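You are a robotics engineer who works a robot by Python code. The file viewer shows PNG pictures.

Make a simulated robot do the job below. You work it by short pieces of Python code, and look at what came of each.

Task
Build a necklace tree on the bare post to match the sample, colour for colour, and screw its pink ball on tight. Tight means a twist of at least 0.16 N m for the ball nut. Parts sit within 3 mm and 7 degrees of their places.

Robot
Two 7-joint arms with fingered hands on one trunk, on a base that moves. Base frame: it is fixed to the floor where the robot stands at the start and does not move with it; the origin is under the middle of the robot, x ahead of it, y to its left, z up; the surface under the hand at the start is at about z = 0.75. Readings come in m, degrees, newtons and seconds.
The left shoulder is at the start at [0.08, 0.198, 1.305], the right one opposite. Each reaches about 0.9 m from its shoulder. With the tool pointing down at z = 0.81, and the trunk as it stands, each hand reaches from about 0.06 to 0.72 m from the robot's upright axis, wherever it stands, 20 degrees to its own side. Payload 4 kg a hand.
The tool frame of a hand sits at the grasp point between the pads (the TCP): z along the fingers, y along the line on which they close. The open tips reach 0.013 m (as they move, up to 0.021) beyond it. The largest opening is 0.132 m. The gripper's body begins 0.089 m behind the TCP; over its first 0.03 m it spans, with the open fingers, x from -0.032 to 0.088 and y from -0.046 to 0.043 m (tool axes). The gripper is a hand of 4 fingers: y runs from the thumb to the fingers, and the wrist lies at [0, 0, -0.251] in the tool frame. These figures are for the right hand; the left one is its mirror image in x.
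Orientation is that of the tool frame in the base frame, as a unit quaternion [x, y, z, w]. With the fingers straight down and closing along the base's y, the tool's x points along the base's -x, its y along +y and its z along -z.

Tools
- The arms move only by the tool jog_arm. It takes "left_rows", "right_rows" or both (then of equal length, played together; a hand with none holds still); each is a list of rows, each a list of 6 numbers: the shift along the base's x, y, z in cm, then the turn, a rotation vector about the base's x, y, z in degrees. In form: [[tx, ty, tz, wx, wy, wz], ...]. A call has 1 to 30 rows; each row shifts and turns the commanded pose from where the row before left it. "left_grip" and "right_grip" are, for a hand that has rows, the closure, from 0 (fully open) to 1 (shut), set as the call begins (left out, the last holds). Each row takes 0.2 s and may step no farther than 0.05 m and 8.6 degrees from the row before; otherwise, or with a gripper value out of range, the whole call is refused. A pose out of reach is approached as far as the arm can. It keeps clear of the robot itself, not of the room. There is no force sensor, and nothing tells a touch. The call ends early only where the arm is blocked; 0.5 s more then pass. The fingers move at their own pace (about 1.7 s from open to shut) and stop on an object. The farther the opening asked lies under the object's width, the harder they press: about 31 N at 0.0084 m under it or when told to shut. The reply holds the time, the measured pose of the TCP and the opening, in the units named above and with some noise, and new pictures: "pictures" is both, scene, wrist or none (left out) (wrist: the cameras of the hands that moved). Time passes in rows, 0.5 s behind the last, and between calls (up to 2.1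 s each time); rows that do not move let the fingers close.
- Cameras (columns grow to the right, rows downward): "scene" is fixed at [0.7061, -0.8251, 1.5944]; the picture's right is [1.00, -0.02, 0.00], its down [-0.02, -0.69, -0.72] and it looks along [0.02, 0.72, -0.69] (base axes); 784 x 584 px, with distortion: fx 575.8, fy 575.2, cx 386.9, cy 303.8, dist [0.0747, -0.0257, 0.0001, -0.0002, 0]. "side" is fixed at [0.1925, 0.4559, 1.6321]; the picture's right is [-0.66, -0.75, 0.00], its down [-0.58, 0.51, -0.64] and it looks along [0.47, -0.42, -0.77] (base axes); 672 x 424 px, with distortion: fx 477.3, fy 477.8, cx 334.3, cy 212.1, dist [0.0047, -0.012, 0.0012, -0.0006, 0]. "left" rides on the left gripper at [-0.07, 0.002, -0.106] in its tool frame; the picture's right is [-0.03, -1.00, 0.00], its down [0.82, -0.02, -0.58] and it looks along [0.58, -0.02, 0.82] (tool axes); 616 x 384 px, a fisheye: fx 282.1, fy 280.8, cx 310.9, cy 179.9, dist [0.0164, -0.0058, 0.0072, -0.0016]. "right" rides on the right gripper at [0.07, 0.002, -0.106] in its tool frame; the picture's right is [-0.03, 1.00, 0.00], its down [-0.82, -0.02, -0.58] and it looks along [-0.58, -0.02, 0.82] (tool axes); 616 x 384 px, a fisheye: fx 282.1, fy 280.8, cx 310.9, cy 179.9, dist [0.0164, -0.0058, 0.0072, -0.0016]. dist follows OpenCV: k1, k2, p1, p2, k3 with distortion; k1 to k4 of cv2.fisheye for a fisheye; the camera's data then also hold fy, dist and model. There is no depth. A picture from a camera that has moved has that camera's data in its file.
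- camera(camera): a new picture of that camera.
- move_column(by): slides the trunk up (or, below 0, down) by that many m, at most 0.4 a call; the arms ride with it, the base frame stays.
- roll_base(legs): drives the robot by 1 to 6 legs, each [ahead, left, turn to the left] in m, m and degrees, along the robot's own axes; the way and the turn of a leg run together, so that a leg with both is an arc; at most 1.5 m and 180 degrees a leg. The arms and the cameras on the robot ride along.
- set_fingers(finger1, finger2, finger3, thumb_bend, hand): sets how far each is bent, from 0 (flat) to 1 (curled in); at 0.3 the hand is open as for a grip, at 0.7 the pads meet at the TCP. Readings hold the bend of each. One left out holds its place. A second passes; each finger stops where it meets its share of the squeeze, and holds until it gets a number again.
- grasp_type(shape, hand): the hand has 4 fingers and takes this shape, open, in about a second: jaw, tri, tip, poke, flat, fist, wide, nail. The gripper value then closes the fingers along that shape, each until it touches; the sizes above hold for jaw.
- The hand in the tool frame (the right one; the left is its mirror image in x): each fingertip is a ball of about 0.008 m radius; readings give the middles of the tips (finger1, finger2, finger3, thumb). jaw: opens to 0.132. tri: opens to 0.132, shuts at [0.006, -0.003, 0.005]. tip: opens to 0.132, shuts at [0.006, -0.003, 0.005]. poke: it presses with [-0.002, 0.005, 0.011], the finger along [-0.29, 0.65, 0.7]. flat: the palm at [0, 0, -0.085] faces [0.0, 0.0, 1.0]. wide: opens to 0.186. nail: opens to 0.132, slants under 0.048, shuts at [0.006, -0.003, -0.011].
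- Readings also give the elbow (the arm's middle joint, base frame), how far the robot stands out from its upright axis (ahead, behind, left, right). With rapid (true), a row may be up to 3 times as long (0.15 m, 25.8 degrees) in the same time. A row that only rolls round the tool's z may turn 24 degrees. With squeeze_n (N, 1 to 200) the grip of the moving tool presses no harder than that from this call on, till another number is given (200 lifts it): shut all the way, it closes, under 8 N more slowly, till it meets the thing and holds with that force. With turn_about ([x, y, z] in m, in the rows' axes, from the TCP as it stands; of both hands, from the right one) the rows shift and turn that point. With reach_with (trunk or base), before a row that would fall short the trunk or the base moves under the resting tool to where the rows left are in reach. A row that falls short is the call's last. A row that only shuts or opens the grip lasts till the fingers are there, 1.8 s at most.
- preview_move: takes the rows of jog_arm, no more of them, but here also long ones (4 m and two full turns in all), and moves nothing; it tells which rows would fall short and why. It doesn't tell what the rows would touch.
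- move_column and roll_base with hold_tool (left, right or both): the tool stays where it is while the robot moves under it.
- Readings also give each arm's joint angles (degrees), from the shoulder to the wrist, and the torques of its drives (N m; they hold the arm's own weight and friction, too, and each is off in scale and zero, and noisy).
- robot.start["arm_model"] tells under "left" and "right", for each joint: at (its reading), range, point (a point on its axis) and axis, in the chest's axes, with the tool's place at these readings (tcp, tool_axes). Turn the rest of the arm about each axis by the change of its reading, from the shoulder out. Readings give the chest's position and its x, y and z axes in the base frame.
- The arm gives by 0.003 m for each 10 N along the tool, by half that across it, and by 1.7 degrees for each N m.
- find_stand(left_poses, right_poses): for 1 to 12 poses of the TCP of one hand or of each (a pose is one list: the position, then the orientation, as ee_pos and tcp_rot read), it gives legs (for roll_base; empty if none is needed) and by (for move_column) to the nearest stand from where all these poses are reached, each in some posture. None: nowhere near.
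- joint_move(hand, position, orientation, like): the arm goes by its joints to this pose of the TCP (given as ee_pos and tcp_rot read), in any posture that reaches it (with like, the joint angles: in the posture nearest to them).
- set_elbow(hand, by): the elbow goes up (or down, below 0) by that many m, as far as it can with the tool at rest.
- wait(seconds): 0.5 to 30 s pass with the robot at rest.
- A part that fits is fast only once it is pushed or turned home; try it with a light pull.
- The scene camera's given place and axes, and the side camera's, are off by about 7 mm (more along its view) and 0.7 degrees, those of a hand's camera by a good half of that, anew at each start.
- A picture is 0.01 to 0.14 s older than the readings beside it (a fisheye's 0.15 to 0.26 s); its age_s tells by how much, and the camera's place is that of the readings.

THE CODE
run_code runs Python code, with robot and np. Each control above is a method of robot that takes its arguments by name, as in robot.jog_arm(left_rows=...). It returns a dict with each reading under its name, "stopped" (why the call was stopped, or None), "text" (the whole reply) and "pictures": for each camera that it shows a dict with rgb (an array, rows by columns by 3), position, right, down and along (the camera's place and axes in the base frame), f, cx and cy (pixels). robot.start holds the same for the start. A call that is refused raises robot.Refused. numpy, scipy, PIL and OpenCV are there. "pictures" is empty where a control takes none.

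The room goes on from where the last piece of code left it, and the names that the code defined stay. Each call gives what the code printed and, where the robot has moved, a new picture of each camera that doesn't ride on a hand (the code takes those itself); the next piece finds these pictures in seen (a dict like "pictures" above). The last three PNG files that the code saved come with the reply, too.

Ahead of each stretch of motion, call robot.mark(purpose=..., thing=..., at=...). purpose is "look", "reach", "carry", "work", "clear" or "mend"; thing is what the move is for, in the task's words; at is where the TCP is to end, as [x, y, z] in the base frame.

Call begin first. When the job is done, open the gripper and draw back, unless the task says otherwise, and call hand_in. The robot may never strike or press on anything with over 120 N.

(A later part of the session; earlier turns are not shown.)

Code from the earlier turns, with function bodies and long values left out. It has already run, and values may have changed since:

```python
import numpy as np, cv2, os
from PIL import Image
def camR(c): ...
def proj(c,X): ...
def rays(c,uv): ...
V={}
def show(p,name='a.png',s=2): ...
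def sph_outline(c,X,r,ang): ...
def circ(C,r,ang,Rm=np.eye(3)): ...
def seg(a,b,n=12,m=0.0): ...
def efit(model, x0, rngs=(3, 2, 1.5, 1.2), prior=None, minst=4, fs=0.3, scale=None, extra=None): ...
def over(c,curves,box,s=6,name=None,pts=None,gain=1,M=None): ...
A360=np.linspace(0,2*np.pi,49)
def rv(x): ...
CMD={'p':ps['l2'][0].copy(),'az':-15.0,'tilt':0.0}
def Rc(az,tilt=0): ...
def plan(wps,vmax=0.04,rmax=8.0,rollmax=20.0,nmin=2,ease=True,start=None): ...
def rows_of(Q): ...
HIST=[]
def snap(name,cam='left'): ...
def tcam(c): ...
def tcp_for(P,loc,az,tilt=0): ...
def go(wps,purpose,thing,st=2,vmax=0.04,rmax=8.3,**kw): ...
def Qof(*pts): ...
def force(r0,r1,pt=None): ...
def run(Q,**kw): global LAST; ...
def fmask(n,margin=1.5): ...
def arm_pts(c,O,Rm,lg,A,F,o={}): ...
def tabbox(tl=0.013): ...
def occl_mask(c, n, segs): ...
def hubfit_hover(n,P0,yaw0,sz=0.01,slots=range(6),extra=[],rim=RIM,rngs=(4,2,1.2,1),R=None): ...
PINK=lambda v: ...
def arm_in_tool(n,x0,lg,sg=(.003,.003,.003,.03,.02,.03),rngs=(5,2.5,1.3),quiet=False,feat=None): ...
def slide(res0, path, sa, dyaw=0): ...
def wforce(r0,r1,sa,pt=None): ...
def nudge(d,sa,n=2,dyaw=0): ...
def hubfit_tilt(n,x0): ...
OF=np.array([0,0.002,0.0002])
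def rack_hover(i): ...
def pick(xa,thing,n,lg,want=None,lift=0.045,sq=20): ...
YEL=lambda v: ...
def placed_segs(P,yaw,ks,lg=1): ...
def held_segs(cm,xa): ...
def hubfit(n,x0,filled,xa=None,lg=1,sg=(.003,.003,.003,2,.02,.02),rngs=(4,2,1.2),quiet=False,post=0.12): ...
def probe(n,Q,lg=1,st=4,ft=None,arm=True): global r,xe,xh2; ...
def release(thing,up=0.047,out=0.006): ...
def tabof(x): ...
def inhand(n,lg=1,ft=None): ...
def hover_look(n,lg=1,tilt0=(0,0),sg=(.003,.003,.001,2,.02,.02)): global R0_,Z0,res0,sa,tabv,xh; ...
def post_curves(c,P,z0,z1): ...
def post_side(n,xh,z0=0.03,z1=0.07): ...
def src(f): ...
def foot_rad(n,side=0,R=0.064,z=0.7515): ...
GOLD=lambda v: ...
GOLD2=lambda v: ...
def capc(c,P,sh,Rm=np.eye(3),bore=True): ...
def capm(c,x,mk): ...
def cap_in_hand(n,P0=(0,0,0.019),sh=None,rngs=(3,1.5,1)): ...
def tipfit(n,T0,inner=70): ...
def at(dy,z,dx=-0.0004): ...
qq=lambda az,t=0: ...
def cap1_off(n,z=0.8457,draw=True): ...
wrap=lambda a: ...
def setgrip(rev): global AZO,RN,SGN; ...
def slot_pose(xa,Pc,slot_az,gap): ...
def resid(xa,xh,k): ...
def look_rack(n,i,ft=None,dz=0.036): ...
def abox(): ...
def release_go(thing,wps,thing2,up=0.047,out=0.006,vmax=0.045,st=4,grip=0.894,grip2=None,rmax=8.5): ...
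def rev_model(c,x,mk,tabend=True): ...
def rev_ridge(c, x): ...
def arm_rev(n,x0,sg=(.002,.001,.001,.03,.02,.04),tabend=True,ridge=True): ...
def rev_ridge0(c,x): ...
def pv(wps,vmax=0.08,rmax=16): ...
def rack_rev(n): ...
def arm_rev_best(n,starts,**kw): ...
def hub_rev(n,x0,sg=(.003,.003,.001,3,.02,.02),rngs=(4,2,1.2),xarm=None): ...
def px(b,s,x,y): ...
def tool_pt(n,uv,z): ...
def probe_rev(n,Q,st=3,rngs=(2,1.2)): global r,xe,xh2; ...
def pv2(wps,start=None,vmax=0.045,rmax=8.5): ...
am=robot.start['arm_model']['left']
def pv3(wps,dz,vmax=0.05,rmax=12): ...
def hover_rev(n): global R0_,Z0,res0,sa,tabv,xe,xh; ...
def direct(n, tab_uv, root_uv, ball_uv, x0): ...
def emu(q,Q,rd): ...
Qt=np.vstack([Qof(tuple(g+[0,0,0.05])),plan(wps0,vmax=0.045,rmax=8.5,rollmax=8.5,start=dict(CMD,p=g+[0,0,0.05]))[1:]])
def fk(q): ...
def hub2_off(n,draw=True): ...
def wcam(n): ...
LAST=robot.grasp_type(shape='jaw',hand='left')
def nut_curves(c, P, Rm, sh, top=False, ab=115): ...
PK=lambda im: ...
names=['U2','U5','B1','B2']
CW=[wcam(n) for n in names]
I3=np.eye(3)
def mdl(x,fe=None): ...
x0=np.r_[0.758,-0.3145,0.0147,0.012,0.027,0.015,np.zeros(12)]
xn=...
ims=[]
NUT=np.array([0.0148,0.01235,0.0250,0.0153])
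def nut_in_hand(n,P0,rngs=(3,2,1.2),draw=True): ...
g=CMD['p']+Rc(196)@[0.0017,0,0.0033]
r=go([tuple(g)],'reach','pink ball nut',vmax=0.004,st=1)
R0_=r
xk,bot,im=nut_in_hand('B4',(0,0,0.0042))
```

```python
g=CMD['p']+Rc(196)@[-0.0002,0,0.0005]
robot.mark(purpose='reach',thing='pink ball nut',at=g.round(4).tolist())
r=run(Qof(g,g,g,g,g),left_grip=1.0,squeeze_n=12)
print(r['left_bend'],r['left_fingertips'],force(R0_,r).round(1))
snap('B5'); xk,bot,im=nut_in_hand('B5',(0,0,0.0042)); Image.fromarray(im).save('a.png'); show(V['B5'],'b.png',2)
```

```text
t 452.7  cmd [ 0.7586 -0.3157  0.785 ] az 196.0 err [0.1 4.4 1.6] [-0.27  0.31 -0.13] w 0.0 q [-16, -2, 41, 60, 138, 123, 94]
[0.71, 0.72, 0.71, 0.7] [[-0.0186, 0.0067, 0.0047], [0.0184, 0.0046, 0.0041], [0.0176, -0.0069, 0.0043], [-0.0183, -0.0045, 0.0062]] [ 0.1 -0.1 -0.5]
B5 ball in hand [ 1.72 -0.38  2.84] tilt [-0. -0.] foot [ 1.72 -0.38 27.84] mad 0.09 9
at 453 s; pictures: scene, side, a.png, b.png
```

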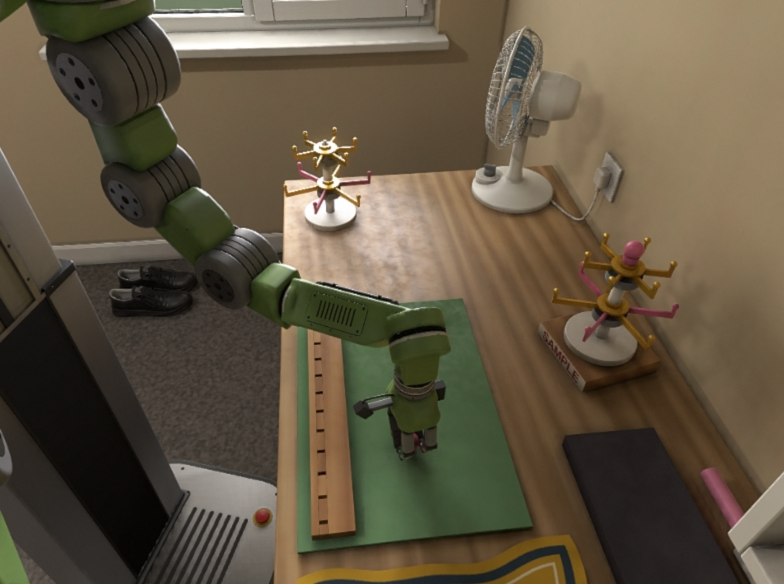

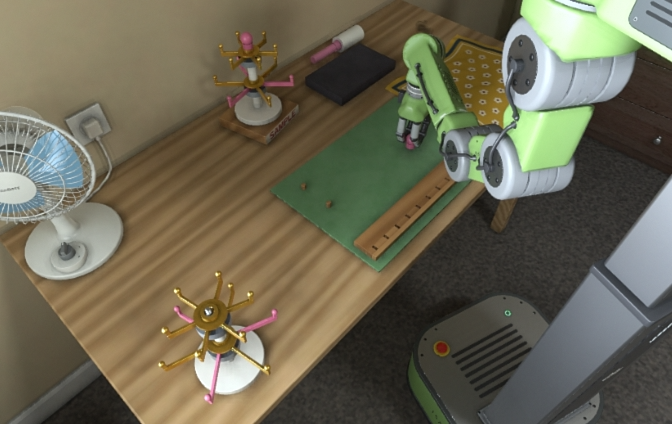

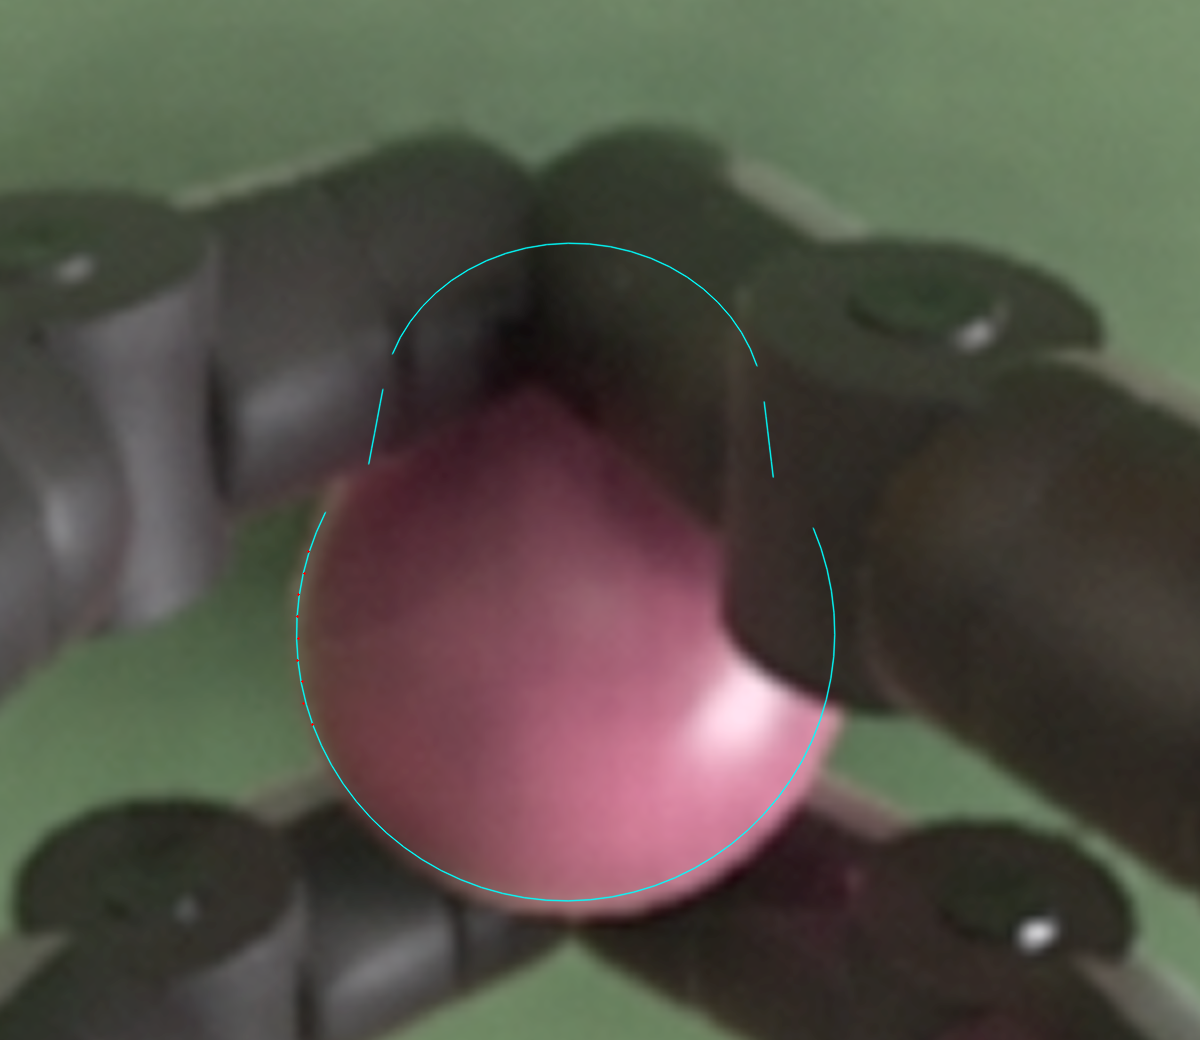

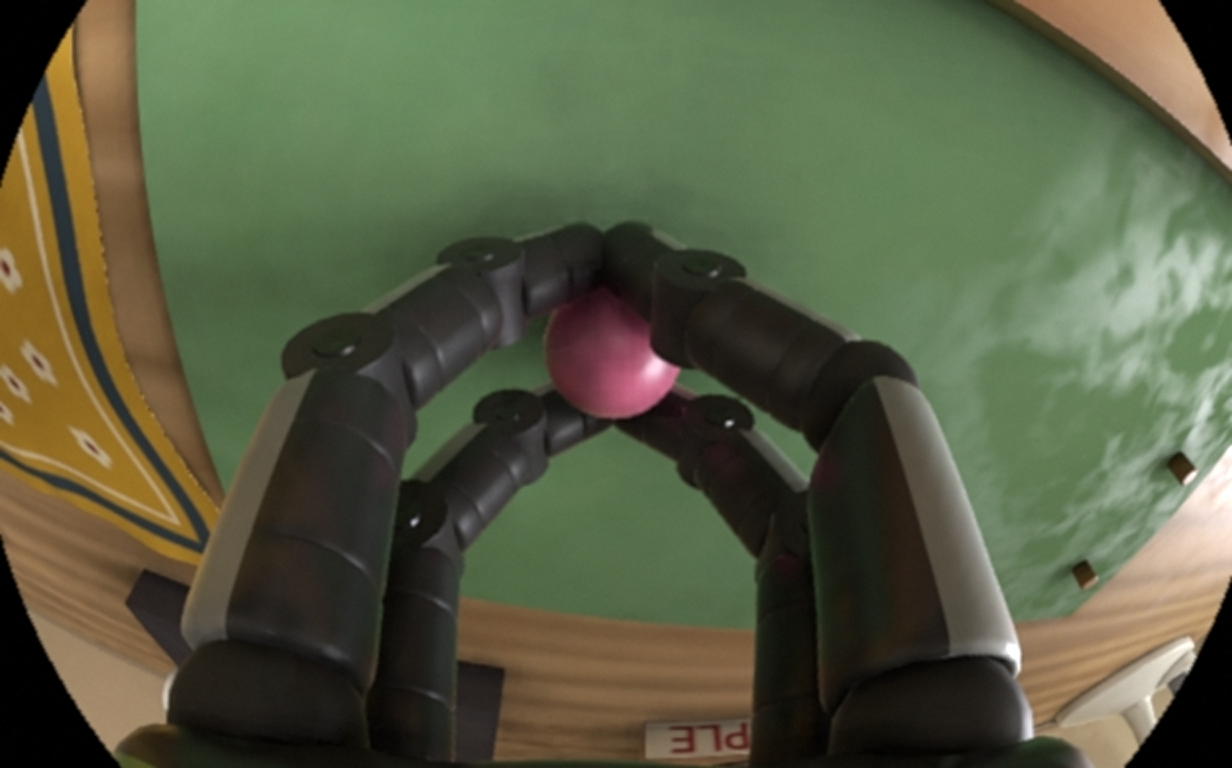

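```python
snap('B6'); c=tcam(V['B6'])
ang=np.radians(np.r_[np.linspace(25,155,24),np.linspace(160,205,10)])
xq,info=efit(lambda x:[(c,sph_outline(c,x,NUT[0],ang),{'feat':PINK})],[0,0,0.0],rngs=(5,3,2,1.2),scale=[1e-3]*3,minst=2)
print((xq*1e3).round(2),info['mad'],info['n'])
F=np.diag([1,-1,-1.])
over(c,nut_curves(c,xq,F,NUT,top=True),(235,95,385,225),8,M=info['M'],gain=1.8,name='a.png')
ims=[]
for cam,(u,v) in (('scene',(410,443)),('side',(411,141))):
    p=snap('t'+cam,cam); ims.append(over(p,[],(u-35,v-40,u+35,v+30),11,gain=1.3))
Image.fromarray(np.hstack(ims)).save('b.png')
```

```text
[-0.76 -0.89 -0.89] 0.16404455843320392 34
at 453 s; pictures: a.png, b.png
```

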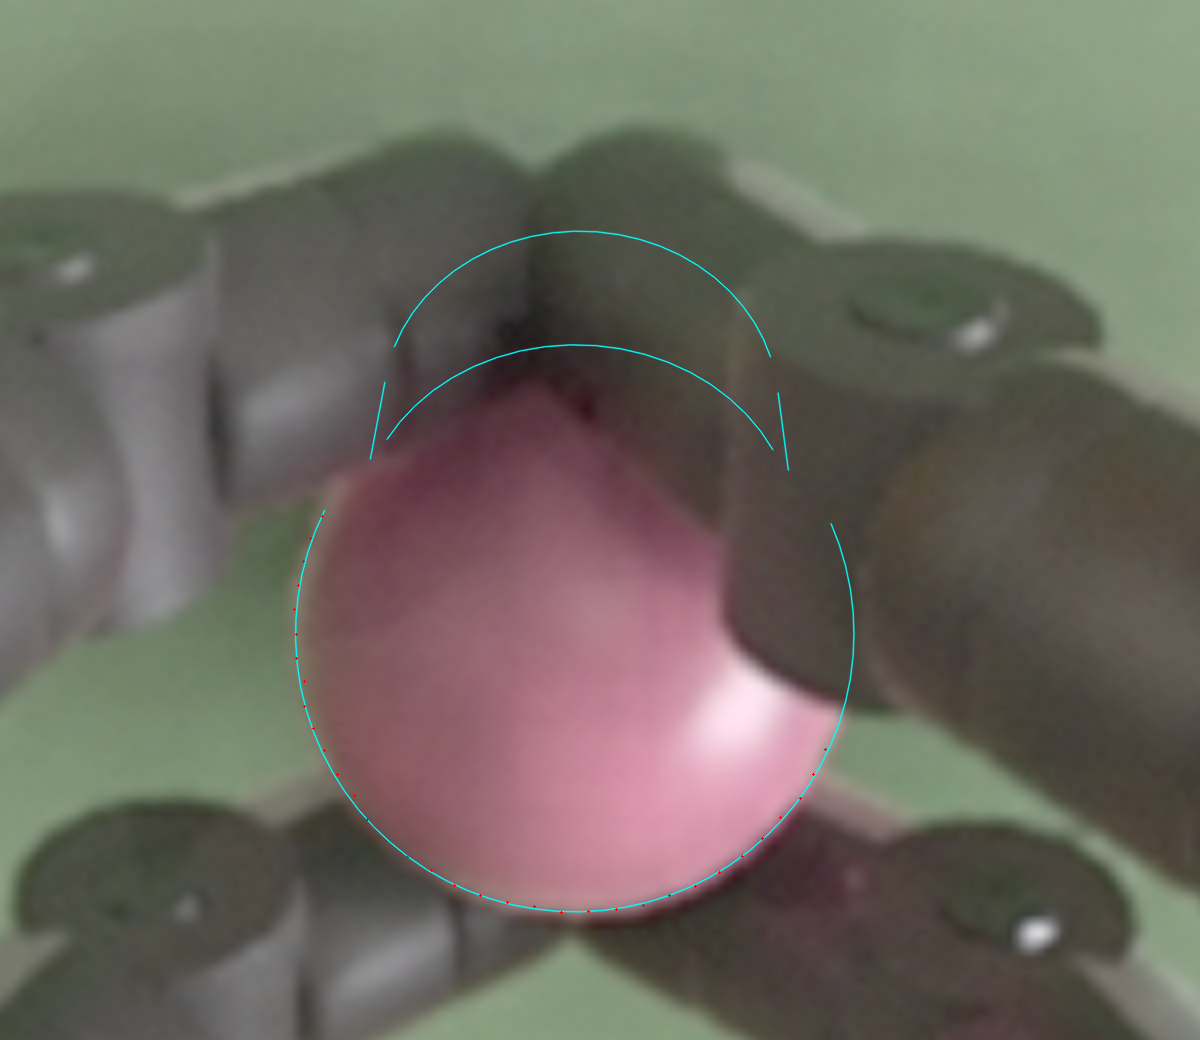

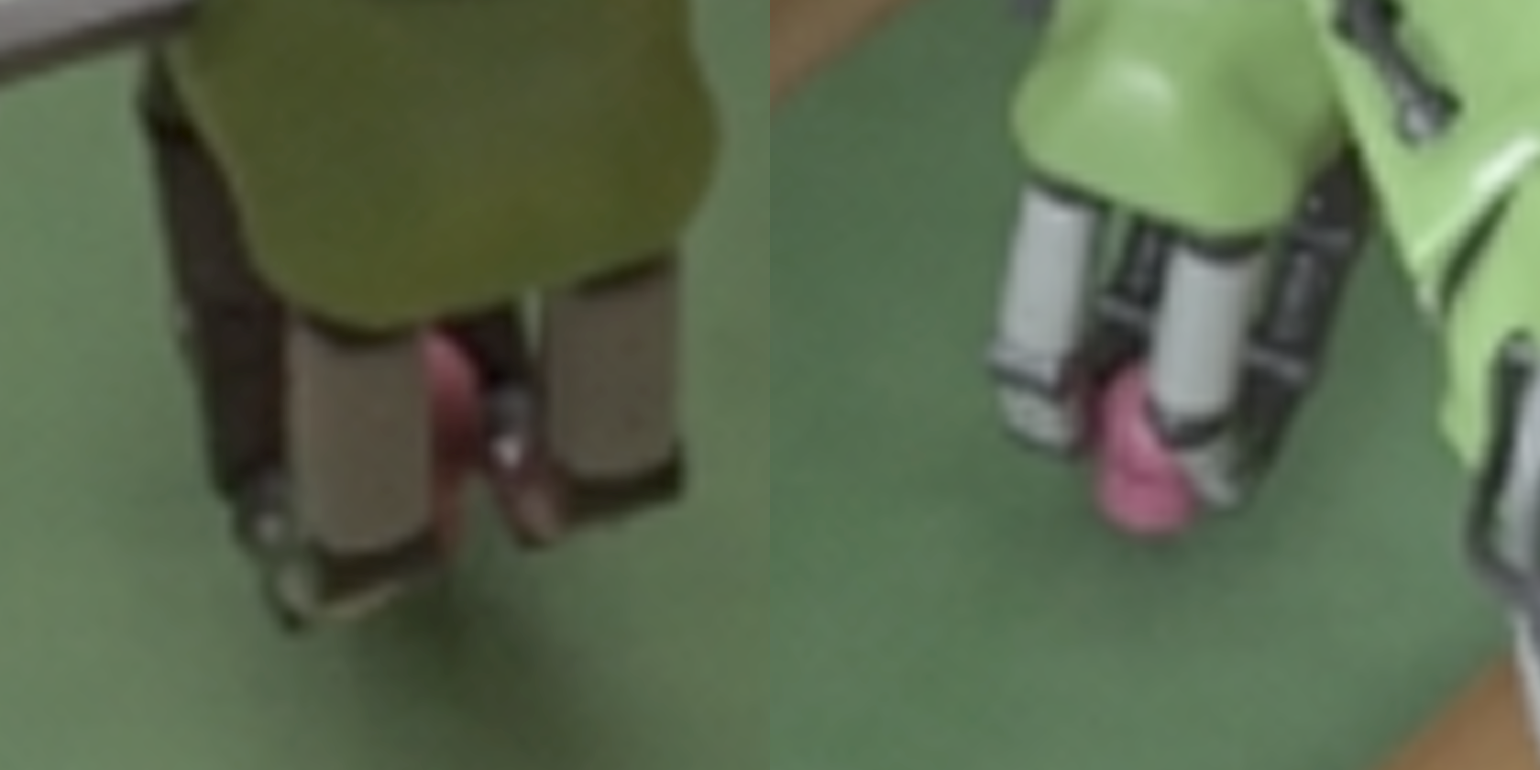

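```python
def ball_in_hand(n,P0=(0,0,0.0),rngs=(4,3,2,1.2)):
    c=tcam(V[n]); ang=np.radians(np.r_[np.linspace(25,155,24),np.linspace(160,205,10)])
    xq,info=efit(lambda x:[(c,sph_outline(c,x,NUT[0],ang),{'feat':PINK})],P0,rngs=rngs,scale=[1e-3]*3,minst=2)
    w=xq-c['position']; z0=(c['position']+w*((-0.0002-c['position'][0])/w[0]))
    print(n,'ball',(xq*1e3).round(2),'on axis',(z0*1e3).round(2),'mad %.2f'%info['mad'],info['n'])
    return xq,z0,over(c,[sph_outline(c,xq,NUT[0],A360)],(235,95,385,225),8,M=info['M'],gain=1.6)
ball_in_hand('B6')
g=CMD['p'].copy()
r=go([(g[0],g[1]+0.002,0.81,198),(g[0]+0.002,g[1]+0.02,0.84,206)],'carry','pink ball nut',vmax=0.016,st=1)
print(r['left_bend'],r['left_fingertips'])
snap('B7'); xq,z0,im=ball_in_hand('B7'); Image.fromarray(im).save('a.png')
ims=[]
for cam in ('scene','side'):
    p=snap('B7'+cam,cam); u,v=proj(p,np.array(r['left_ee_pos'])[None])[0]; ims.append(over(p,[],(int(u)-35,int(v)-35,int(u)+35,int(v)+35),11,gain=1.3))
Image.fromarray(np.hstack(ims)).save('b.png')
```

```text
B6 ball [-0.76 -0.89 -0.89] on axis [-0.2  -0.89 -0.06] mad 0.16 34
7 rows t 454.4  cmd [ 0.7606 -0.2957  0.84  ] az 206.0 err [0.3 2.4 2. ] [-0.33 -0.08 -0.12] w 0.0 q [-14, -6, 50, 63, 129, 136, 94]
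[0.71, 0.72, 0.71, 0.7] [[-0.0186, 0.0067, 0.0047], [0.0184, 0.0046, 0.0041], [0.0176, -0.0069, 0.0043], [-0.0183, -0.0045, 0.0062]]
B7 ball [-0.12 -0.72 -0.23] on axis [-0.2  -0.72 -0.35] mad 0.09 34
at 454 s; pictures: scene, side, a.png, b.png
```

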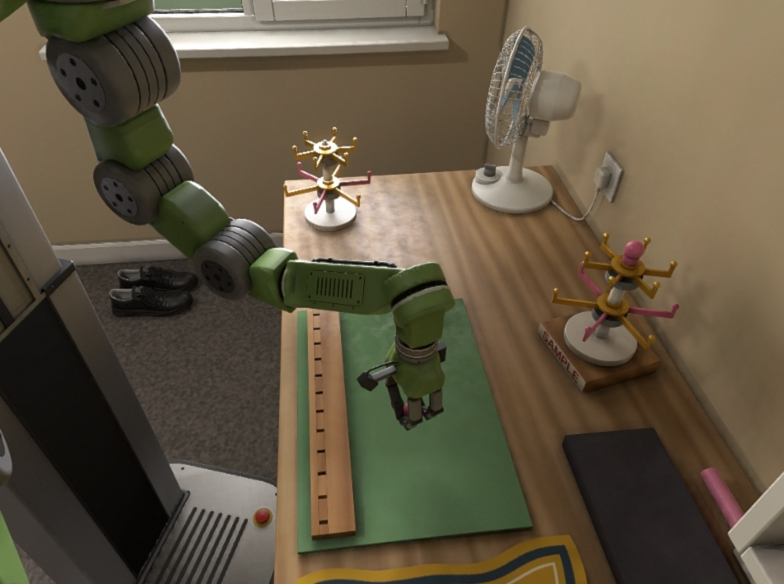

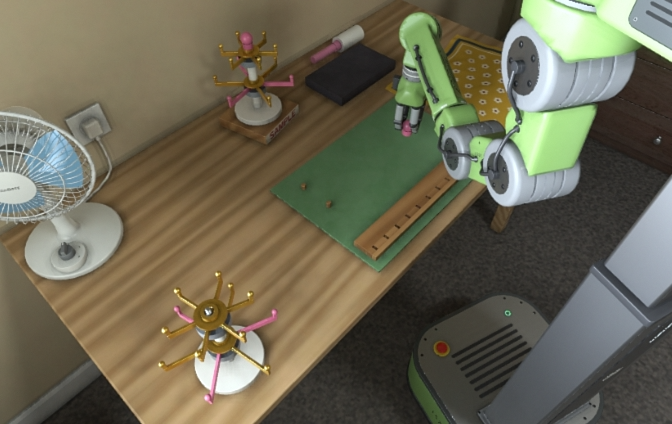

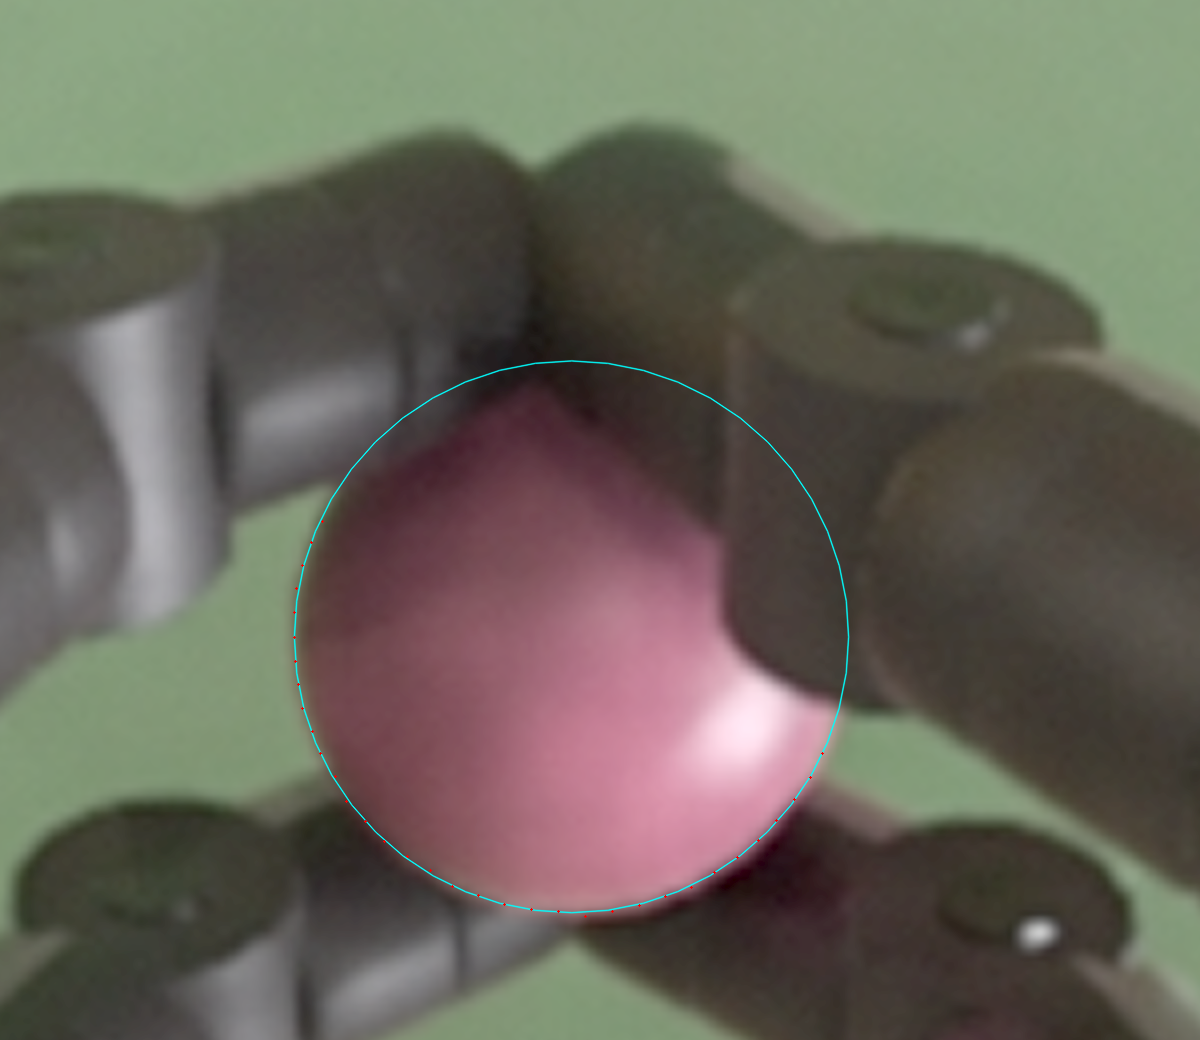

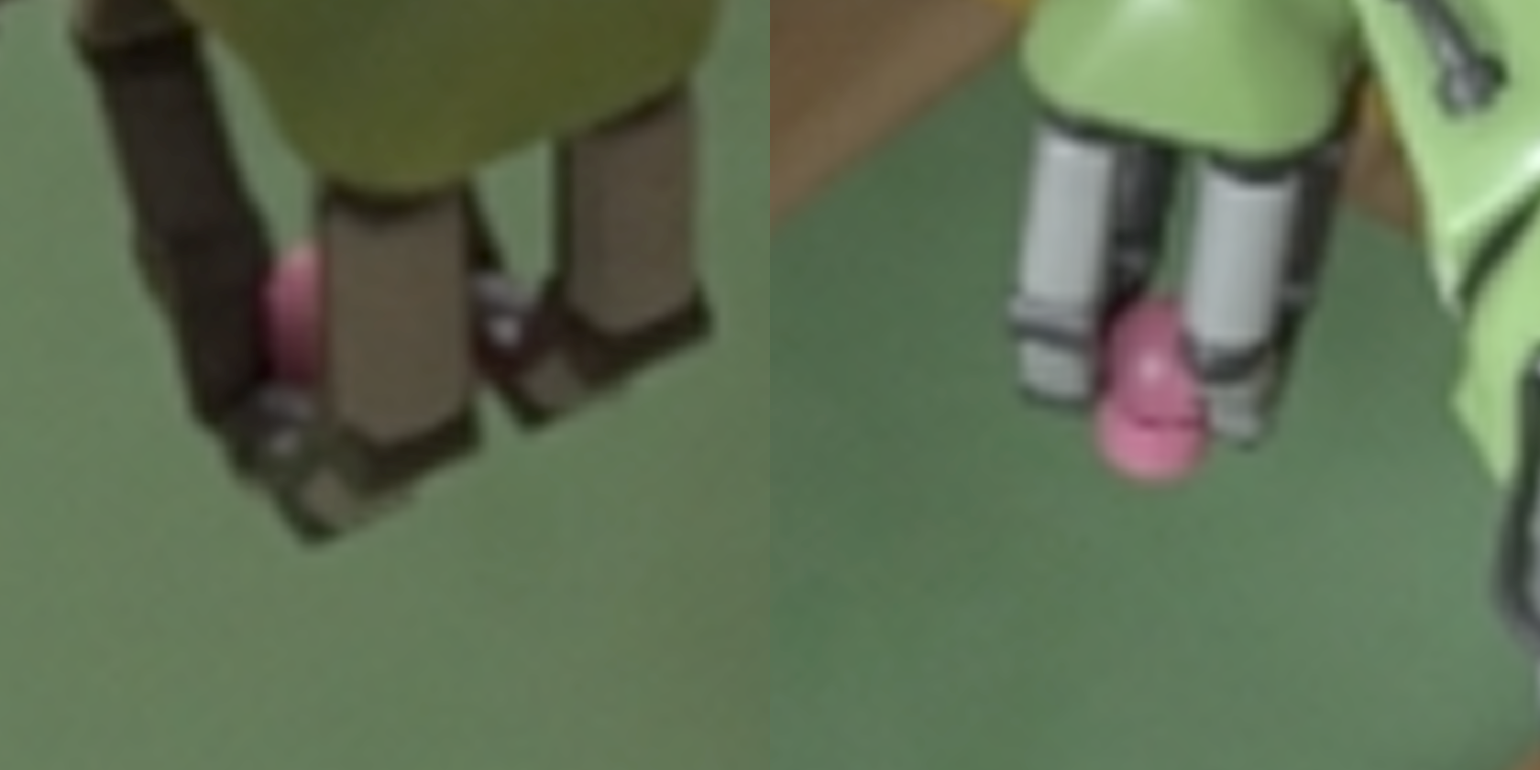

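```python
def avg(cam,n=8):
    ps=[robot.camera(camera=cam)['pictures'][cam] for _ in range(n)]
    p=dict(ps[0]); p['rgb']=np.mean([q['rgb'].astype(float) for q in ps],0).round().astype(np.uint8); return p
ps=avg('side'); Pt=np.array(LAST['left_ee_pos'])
print([k for k,v in V.items() if v['rgb'].shape[1]==672])
def nm(c,x,sel=None):
    ks=nut_curves(c,x[:3],rv([x[3],x[4],0]),NUT,top=True,ab=45); return ks
u=proj(ps,Pt[None])[0]; print(u)
D=np.linalg.norm(Pt-ps['position']); P0=ps['position']+rays(ps,np.array([[int(u[0])-35+(1160-770)/11,int(u[1])-35+362/11]]))[0]*D
w=(P0-ps['position'])/D
xs_,info=efit(lambda x:[(ps,k,{'feat':PINK}) for k in nm(ps,x)[:4]],np.r_[P0,0,0],rngs=(1.5,1.2,1),scale=[1e-3]*3+[.02]*2,extra=lambda y:np.array([(y[:3]-P0)@w/0.002]),minst=2)
print(xs_[:3].round(4),np.degrees(xs_[3:]).round(1),info['mad'],info['n'])
u=proj(ps,xs_[None,:3])[0]
a=over(ps,nm(ps,xs_),(int(u[0])-16,int(u[1])-12,int(u[0])+16,int(u[1])+20),24,M=info['M']); b=over(ps,[],(int(u[0])-16,int(u[1])-12,int(u[0])+16,int(u[1])+20),24)
Image.fromarray(np.hstack([a,b])).save('a.png')
```

```text
['D0', 'D1', 'D2', 'D3', 'D25', 'D28', 'D30', 'D12', 'tside', 'B7side']
[407.2364 128.0287]
[ 0.7633 -0.296   0.846 ] [-9.  -9.5] 0.10111659874133996 71
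at 454 s; pictures: a.png
```

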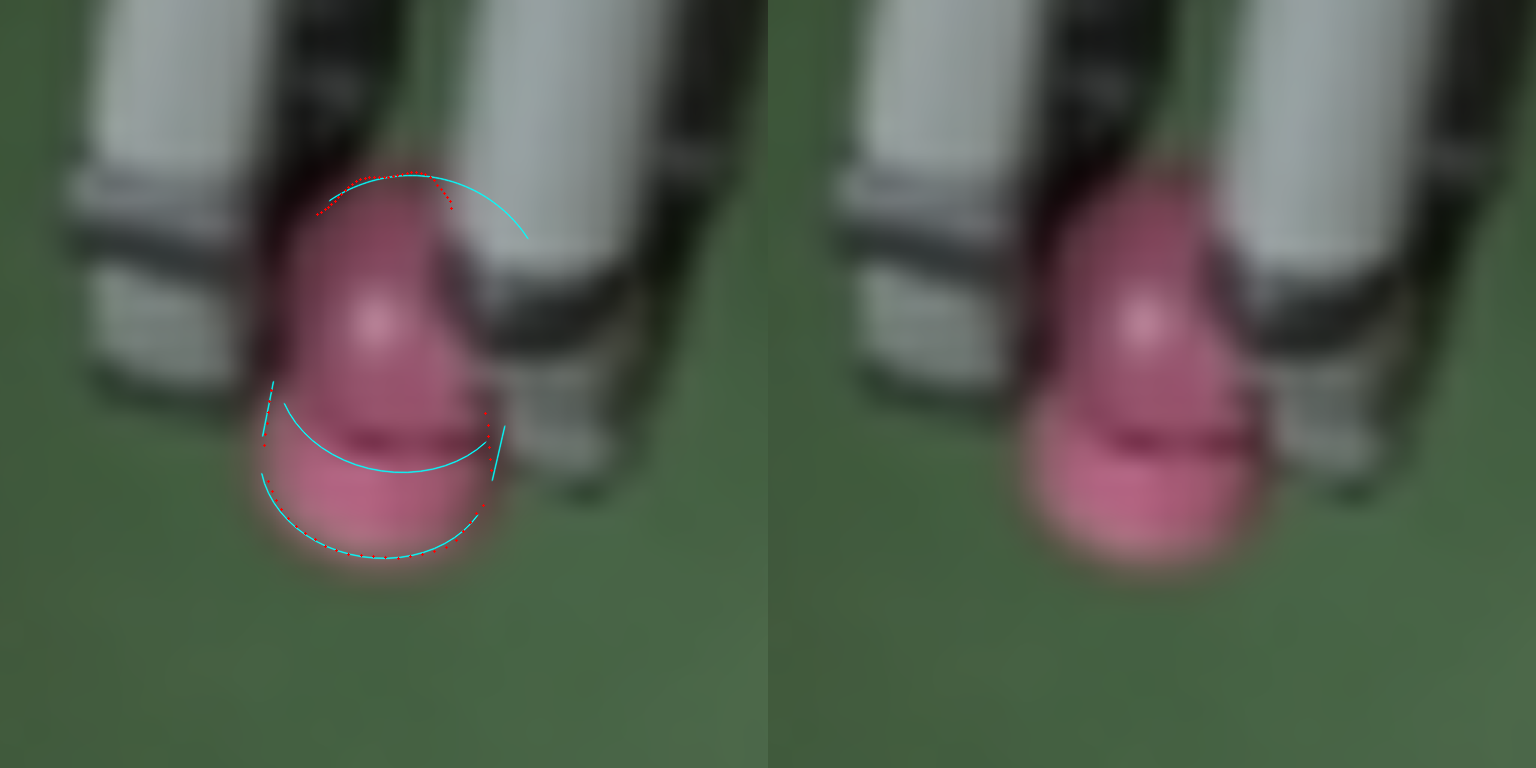

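```python
print({k:(V[k]['read'].get('time_s') if 'read' in V[k] else None) for k in ['D0','D1','D2','D3','D25','D28','D30','D12']})
rows_=[]
for k in ['D0','D1','D12','D30']:
    p=V[k]; Pb=np.array([0.758,-0.313,0.7815]); D=np.linalg.norm(Pb-p['position'])
    P0=p['position']+rays(p,np.array([[411.3,141.0]]))[0]*D; w=(P0-p['position'])/D
    xs0,info=efit(lambda x:[(p,k_,{'feat':PINK}) for k_ in nm(p,x)[:4]],np.r_[P0,0,0],rngs=(2,1.5,1.2,1),scale=[1e-3]*3+[.02]*2,extra=lambda y:np.array([(y[:3]-P0)@w/0.002]),minst=2)
    print(k,xs0[:3].round(4),np.degrees(xs0[3:]).round(1),round(info['mad'],2),info['n'])
    u=proj(p,xs0[None,:3])[0]
    if k=='D0':
        a=over(p,nm(p,xs0),(int(u[0])-16,int(u[1])-12,int(u[0])+16,int(u[1])+20),24,M=info['M']); b=over(p,[],(int(u[0])-16,int(u[1])-12,int(u[0])+16,int(u[1])+20),24)
Image.fromarray(np.hstack([a,b])).save('a.png')
```

```text
{'D0': 0.0, 'D1': 2.5, 'D2': 3.4, 'D3': 21.6, 'D25': 60.0, 'D28': 66.4, 'D30': 70.2, 'D12': 124.0}
D0 [ 0.7604 -0.3181  0.7878] [-7.7 -6.6] 0.02 86
D1 [ 0.7603 -0.3181  0.7878] [-7.9 -6.8] 0.04 86
D12 [ 0.7606 -0.3181  0.7879] [16.3  7.3] 0.04 55
D30 [ 0.7606 -0.3181  0.7879] [28.4 44.6] 0.03 50
at 454 s; pictures: a.png
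```

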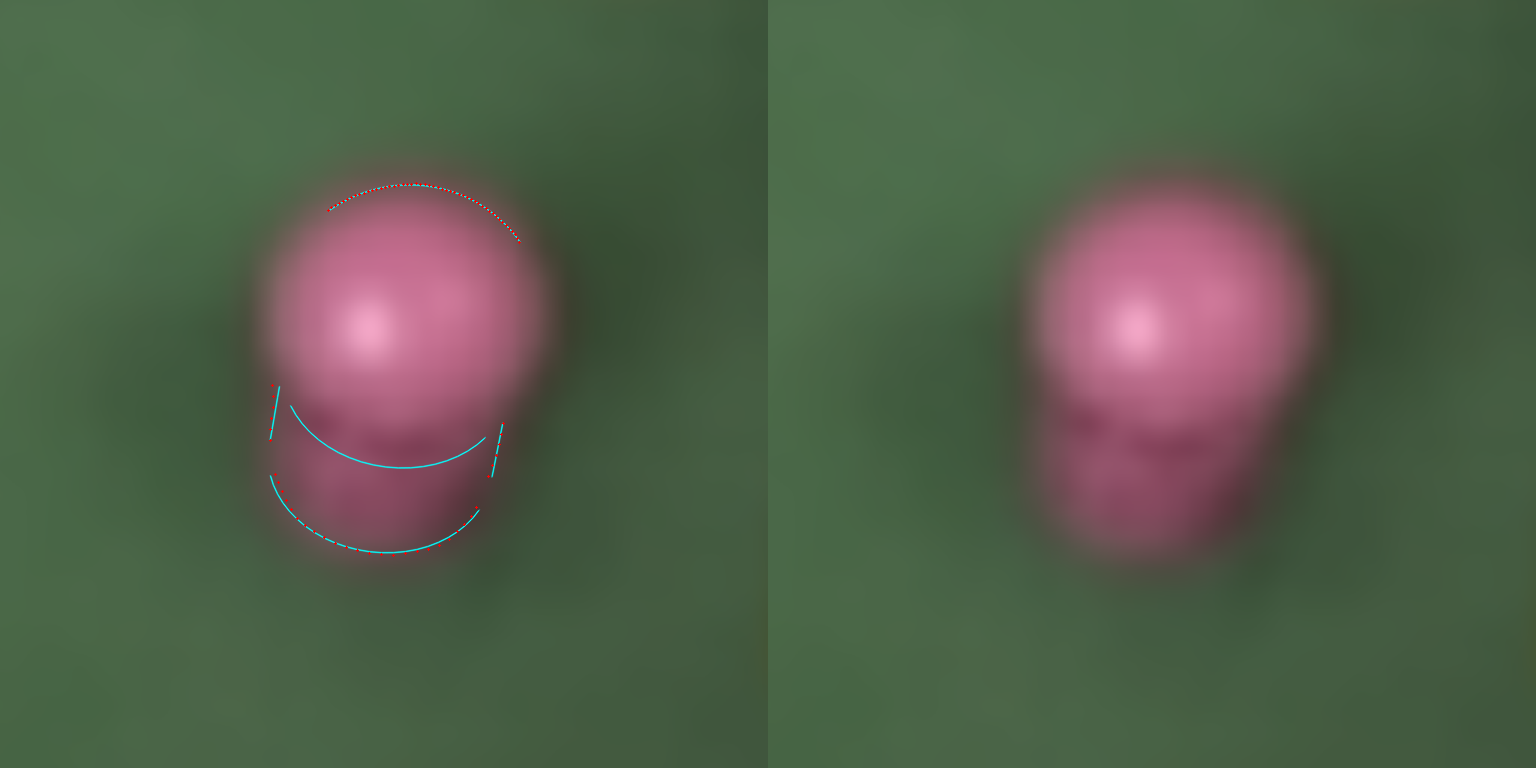

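```python
BL=np.array([-0.0002,-0.00075,-0.0002]); PP2=np.array([0.5981,0.3692])
AZ1=372.
tg=tcp_for([*PP2,0.992],BL,AZ1)-OF; print(tg)
W=[(0.772,-0.1,0.91,250),(0.715,0.16,0.99,312),(0.63,0.33,1.02,356),(tg[0]+0.001,tg[1]-0.001,1.006,370),(*tg,AZ1)]
Q=plan(W,vmax=0.037,rmax=8.3,rollmax=8.3); qs=emu(LAST['left_joint angles'],Q,LAST); print(len(Q)); print(qs[::3].round(0)); print(qs[-1].round(0)); print(Q.round(3)[-8:])
print(robot.preview_move(left_rows=rows_of(Q))['text'])
```

```text
[0.5977 0.3679 0.9916]
24
[[-12.  -7.  51.  64. 128. 138.  94.]
 [ -0. -15.  61.  67. 121. 147.  94.]
 [ 15. -21.  71.  66. 113. 157.  95.]
 [ 30. -23.  81.  61. 106. 164.  97.]
 [ 45. -21.  88.  52. 100. 169. 101.]
 [ 59. -10.  87.  43.  96. 173. 107.]
 [ 72.   4.  79.  37.  93. 177. 115.]
 [ 80.  15.  62.  44.  89. 181. 124.]]
[ 80.  15.  58.  48.  88. 181. 125.]
[[  0.695   0.213   1.002 324.754   0.   ]
 [  0.68    0.245   1.009 332.595   0.   ]
 [  0.663   0.277   1.015 340.612   0.   ]
 [  0.645   0.306   1.019 348.782   0.   ]
 [  0.628   0.333   1.02  356.953   0.   ]
 [  0.607   0.358   1.014 365.123   0.   ]
 [  0.598   0.367   1.004 370.54    0.   ]
 [  0.598   0.368   0.992 372.      0.   ]]
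every row is in reach
left fingertips at the last pose, as now bent (base frame): [[0.613, 0.382, 0.988], [0.579, 0.371, 0.989], [0.581, 0.361, 0.989], [0.617, 0.371, 0.988]]
at 454 s; pictures: scene, side
```

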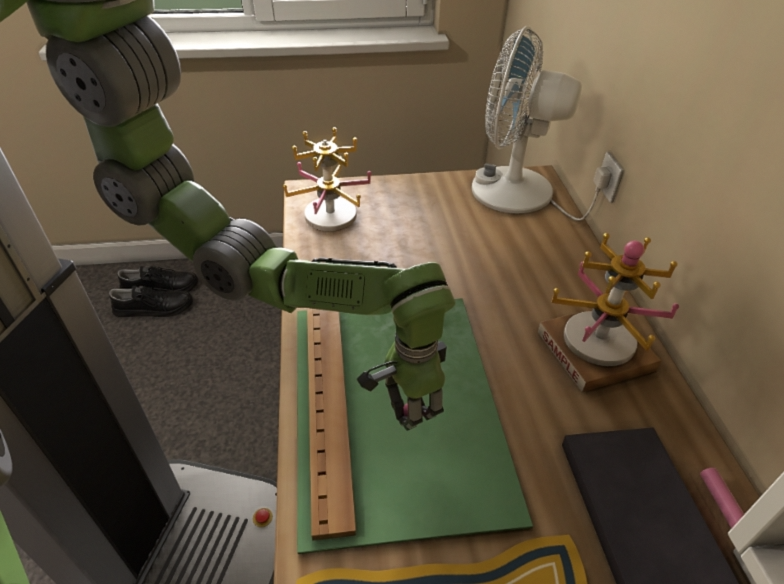

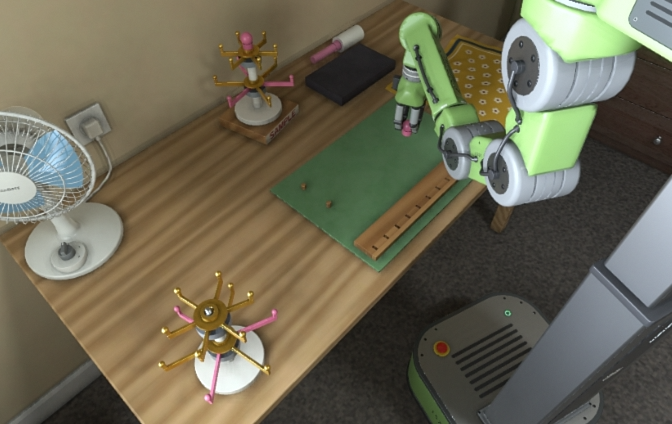

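```python
am=robot.start['arm_model']['left']; print([ (j['range']) for j in (am['joints'] if 'joints' in am else am)] if True else '')
qe=qs[-1]
Qd=np.array([[*tg[:2],z,372,0] for z in np.linspace(0.9916,0.972,4)]); q1=emu(qe,Qd,LAST)[-1]; print(q1.round(0))
Qt=np.array([[*tg[:2],0.972,a,0] for a in np.arange(372,-60,-12.)]); qt=emu(q1,Qt,LAST)
for a,q in list(zip(Qt[1:,3],qt))[::3]: print(a,q.round(0))
Qt=np.array([[*tg[:2],0.972,a,0] for a in np.arange(372,450,12.)]); qt=emu(q1,Qt,LAST)
for a,q in list(zip(Qt[1:,3],qt)): print(a,q.round(0))
# how did the real arm share earlier big rolls?
for a,b in zip(HIST[:-1],HIST[1:]):
    if abs(a[0]['az']-b[0]['az'])>70: print(round(a[0]['az']),round(b[0]['az']),b[0]['p'].round(2),a[1]['left_joint angles'],b[1]['left_joint angles'])
```

```text
Traceback (most recent call last):
  File "code204", line 1, in <module>
    am=robot.start['arm_model']['left']; print([ (j['range']) for j in (am['joints'] if 'joints' in am else am)] if True else '')
                                                  ~^^^^^^^^^
TypeError: string indices must be integers, not 'str'
at 454 s; pictures: none, as the robot has not moved
```

```python
am=robot.start['arm_model']['left']; print(am['range'] if 'range' in am else am.keys())
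qe=qs[-1]
Qd=np.array([[*tg[:2],z,372,0] for z in np.linspace(0.9916,0.972,4)]); q1=emu(qe,Qd,LAST)[-1]; print(q1.round(0))
Qt=np.array([[*tg[:2],0.972,a,0] for a in np.arange(372,-60,-12.)]); qt=emu(q1,Qt,LAST)
for a,q in list(zip(Qt[1:,3],qt))[::3]: print(a,q.round(0))
Qt=np.array([[*tg[:2],0.972,a,0] for a in np.arange(372,450,12.)]); qt=emu(q1,Qt,LAST)
for a,q in list(zip(Qt[1:,3],qt)): print(a,q.round(0))
for a,b in zip(HIST[:-1],HIST[1:]):
    if abs(a[0]['az']-b[0]['az'])>70: print(round(a[0]['az']),round(b[0]['az']),b[0]['p'].round(2),a[1]['left_joint angles'],b[1]['left_joint angles'])
```

```text
[[-107.0, 107.0], [-66.0, 124.0], [-26.0, 95.0], [2.0, 147.0], [-164.0, 164.0], [-164.0, 164.0], [-172.0, 172.0]]
[ 80.  16.  50.  55.  88. 182. 125.]
360.0 [ 80.  16.  49.  55.  92. 178. 117.]
324.0 [ 81.  15.  53.  52. 103. 167.  91.]
288.0 [ 81.  13.  59.  45. 112. 158.  63.]
252.0 [ 81.  12.  66.  37. 118. 152.  33.]
216.0 [ 81.  11.  72.  28. 122. 146.   2.]
180.0 [ 81.  12.  77.  20. 126. 140. -30.]
144.0 [ 80.  12.  81.  12. 129. 135. -62.]
108.0 [ 80.  12.  86.   5. 132. 130. -94.]
72.0 [  80.   13.   90.   -2.  135.  125. -127.]
36.0 [  80.   13.   93.   -8.  137.  121. -160.]
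0.0 [  80.   15.   96.  -15.  140.  117. -194.]
-36.0 [  81.   17.   98.  -21.  143.  113. -229.]
384.0 [ 80.  16.  50.  54.  84. 185. 133.]
396.0 [ 80.  16.  52.  53.  80. 189. 141.]
408.0 [ 80.  15.  53.  51.  77. 192. 150.]
420.0 [ 80.  15.  55.  48.  74. 195. 159.]
432.0 [ 80.  14.  57.  46.  71. 198. 168.]
444.0 [ 80.  14.  60.  43.  68. 201. 178.]
110 205 [0.63 0.28 1.  ] [45.0, -15.1, 42.7, 72.1, 158.4, 129.4, -51.8] [80.7, -11.5, 56.0, 89.3, 135.7, 149.9, -2.4]
165 269 [0.57 0.3  0.96] [-28.1, 15.4, 16.7, 65.7, 138.5, 121.0, 76.7] [79.2, -10.8, 81.9, 44.1, 114.3, 154.5, 49.3]
268 5 [ 0.64 -0.12  0.83] [80.0, 10.3, 52.1, 41.5, 132.6, 130.6, 65.7] [24.7, -41.4, 73.9, 71.3, 132.0, 131.1, -79.3]
5 196 [0.53 0.35 0.86] [-7.9, -45.9, 70.8, 78.1, 133.2, 129.2, -109.1] [86.0, 2.4, 48.7, 55.8, 128.5, 136.5, -16.3]
196 5 [ 0.65 -0.24  0.83] [86.5, 0.2, 55.0, 55.2, 123.7, 143.1, -21.6] [-14.5, -43.9, 74.9, 69.6, 135.5, 125.3, -99.6]
5 78 [0.61 0.43 0.86] [-14.7, -44.0, 75.9, 69.8, 134.4, 127.1, -100.6] [81.2, 32.0, 36.4, 24.9, 142.2, 113.9, -116.3]
78 5 [ 0.65 -0.16  0.83] [81.3, 33.7, 38.6, 23.7, 140.1, 117.8, -118.6] [-0.6, -46.0, 64.4, 86.1, 131.3, 131.9, -118.0]
5 137 [0.55 0.41 0.86] [-0.7, -46.2, 65.8, 85.9, 130.1, 133.7, -119.1] [86.7, 23.1, 30.6, 50.1, 132.3, 131.0, -72.7]
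137 5 [ 0.66 -0.36  0.83] [87.2, 23.2, 34.7, 49.0, 128.5, 136.4, -77.0] [-29.0, -15.4, 52.4, 69.2, 129.3, 135.3, -91.8]
5 250 [0.58 0.28 0.9 ] [-28.9, -16.2, 54.1, 69.3, 127.8, 137.3, -93.3] [77.7, -11.1, 61.0, 63.3, 119.1, 149.2, 36.5]
254 17 [ 0.7  -0.27  0.86] [78.1, -5.5, 56.2, 62.3, 119.7, 148.4, 40.8] [-15.0, -33.0, 82.9, 52.1, 134.3, 127.7, -88.7]
5 249 [0.72 0.18 0.9 ] [-24.7, -33.8, 79.1, 54.2, 136.4, 124.0, -88.6] [54.1, -7.0, 57.5, 63.4, 117.9, 150.8, 58.0]
314 196 [ 0.73 -0.19  0.8 ] [71.7, 13.5, 33.7, 66.4, 118.8, 149.2, 105.9] [-0.7, -20.0, 49.1, 74.2, 133.6, 129.6, 75.3]
185 74 [0.58 0.3  0.96] [-32.0, -5.6, 43.4, 70.1, 128.1, 137.8, 89.6] [78.4, -10.0, 82.4, 40.7, 119.0, 148.8, -140.4]
74 185 [ 0.66 -0.28  0.83] [78.1, -10.1, 88.2, 36.6, 115.5, 152.9, -143.0] [-19.7, -23.9, 46.8, 87.0, 125.3, 141.4, 74.7]
185 374 [0.54 0.35 0.95] [-19.7, -24.0, 47.9, 87.0, 123.6, 143.6, 72.9] [86.1, 0.3, 70.7, 43.7, 116.4, 152.2, 149.9]
373 185 [ 0.64 -0.08  0.83] [86.1, 0.0, 66.3, 47.0, 119.1, 148.8, 151.1] [27.2, -41.6, 65.2, 68.6, 142.9, 112.7, 64.6]
185 315 [0.55 0.42 0.95] [17.2, -27.7, 24.8, 100.2, 139.2, 120.5, 51.4] [86.6, 26.1, 23.5, 53.7, 133.5, 129.7, 106.1]
315 185 [ 0.64 -0.04  0.83] [87.0, 24.7, 28.8, 54.3, 128.0, 137.7, 100.8] [25.7, -35.2, 39.1, 88.6, 143.0, 113.8, 46.5]
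at 454 s; pictures: none, as the robot has not moved
```

```python
r=go(W,'carry','pink ball nut',vmax=0.036,st=3)
R1_=r; print(r['left_bend'],r['left_fingertips'],r['left_joint torques'])
snap('B8'); xq,z0,im=ball_in_hand('B8'); show(V['B8'],'b.png',2)
xh,cw,cv_,info=hub2_off('B8')
over(cw,cv_,(225,20,395,200),6,name='a.png',M=info['M'],gain=1.3)
```

```text
27 rows t 460.4  cmd [0.5977 0.3679 0.9916] az 372.0 err [-1.1  3.1  1.9] [ 0.38 -0.31 -0.29] w 0.0 q [80, 12, 72, 30, 118, 150, 155]
[0.71, 0.72, 0.71, 0.7] [[-0.0186, 0.0067, 0.0047], [0.0184, 0.0046, 0.0041], [0.0181, -0.0063, 0.0043], [-0.0183, -0.0045, 0.0062]] [-0.59, 15.58, 11.8, 7.22, 0.11, 0.2, 0.02]
B8 ball [-0.74 -0.02 -1.17] on axis [-0.2  -0.01 -0.37] mad 0.14 34
hub2 at [597.04 368.16] 36 0.15
at 460 s; pictures: scene, side, b.png, a.png
```

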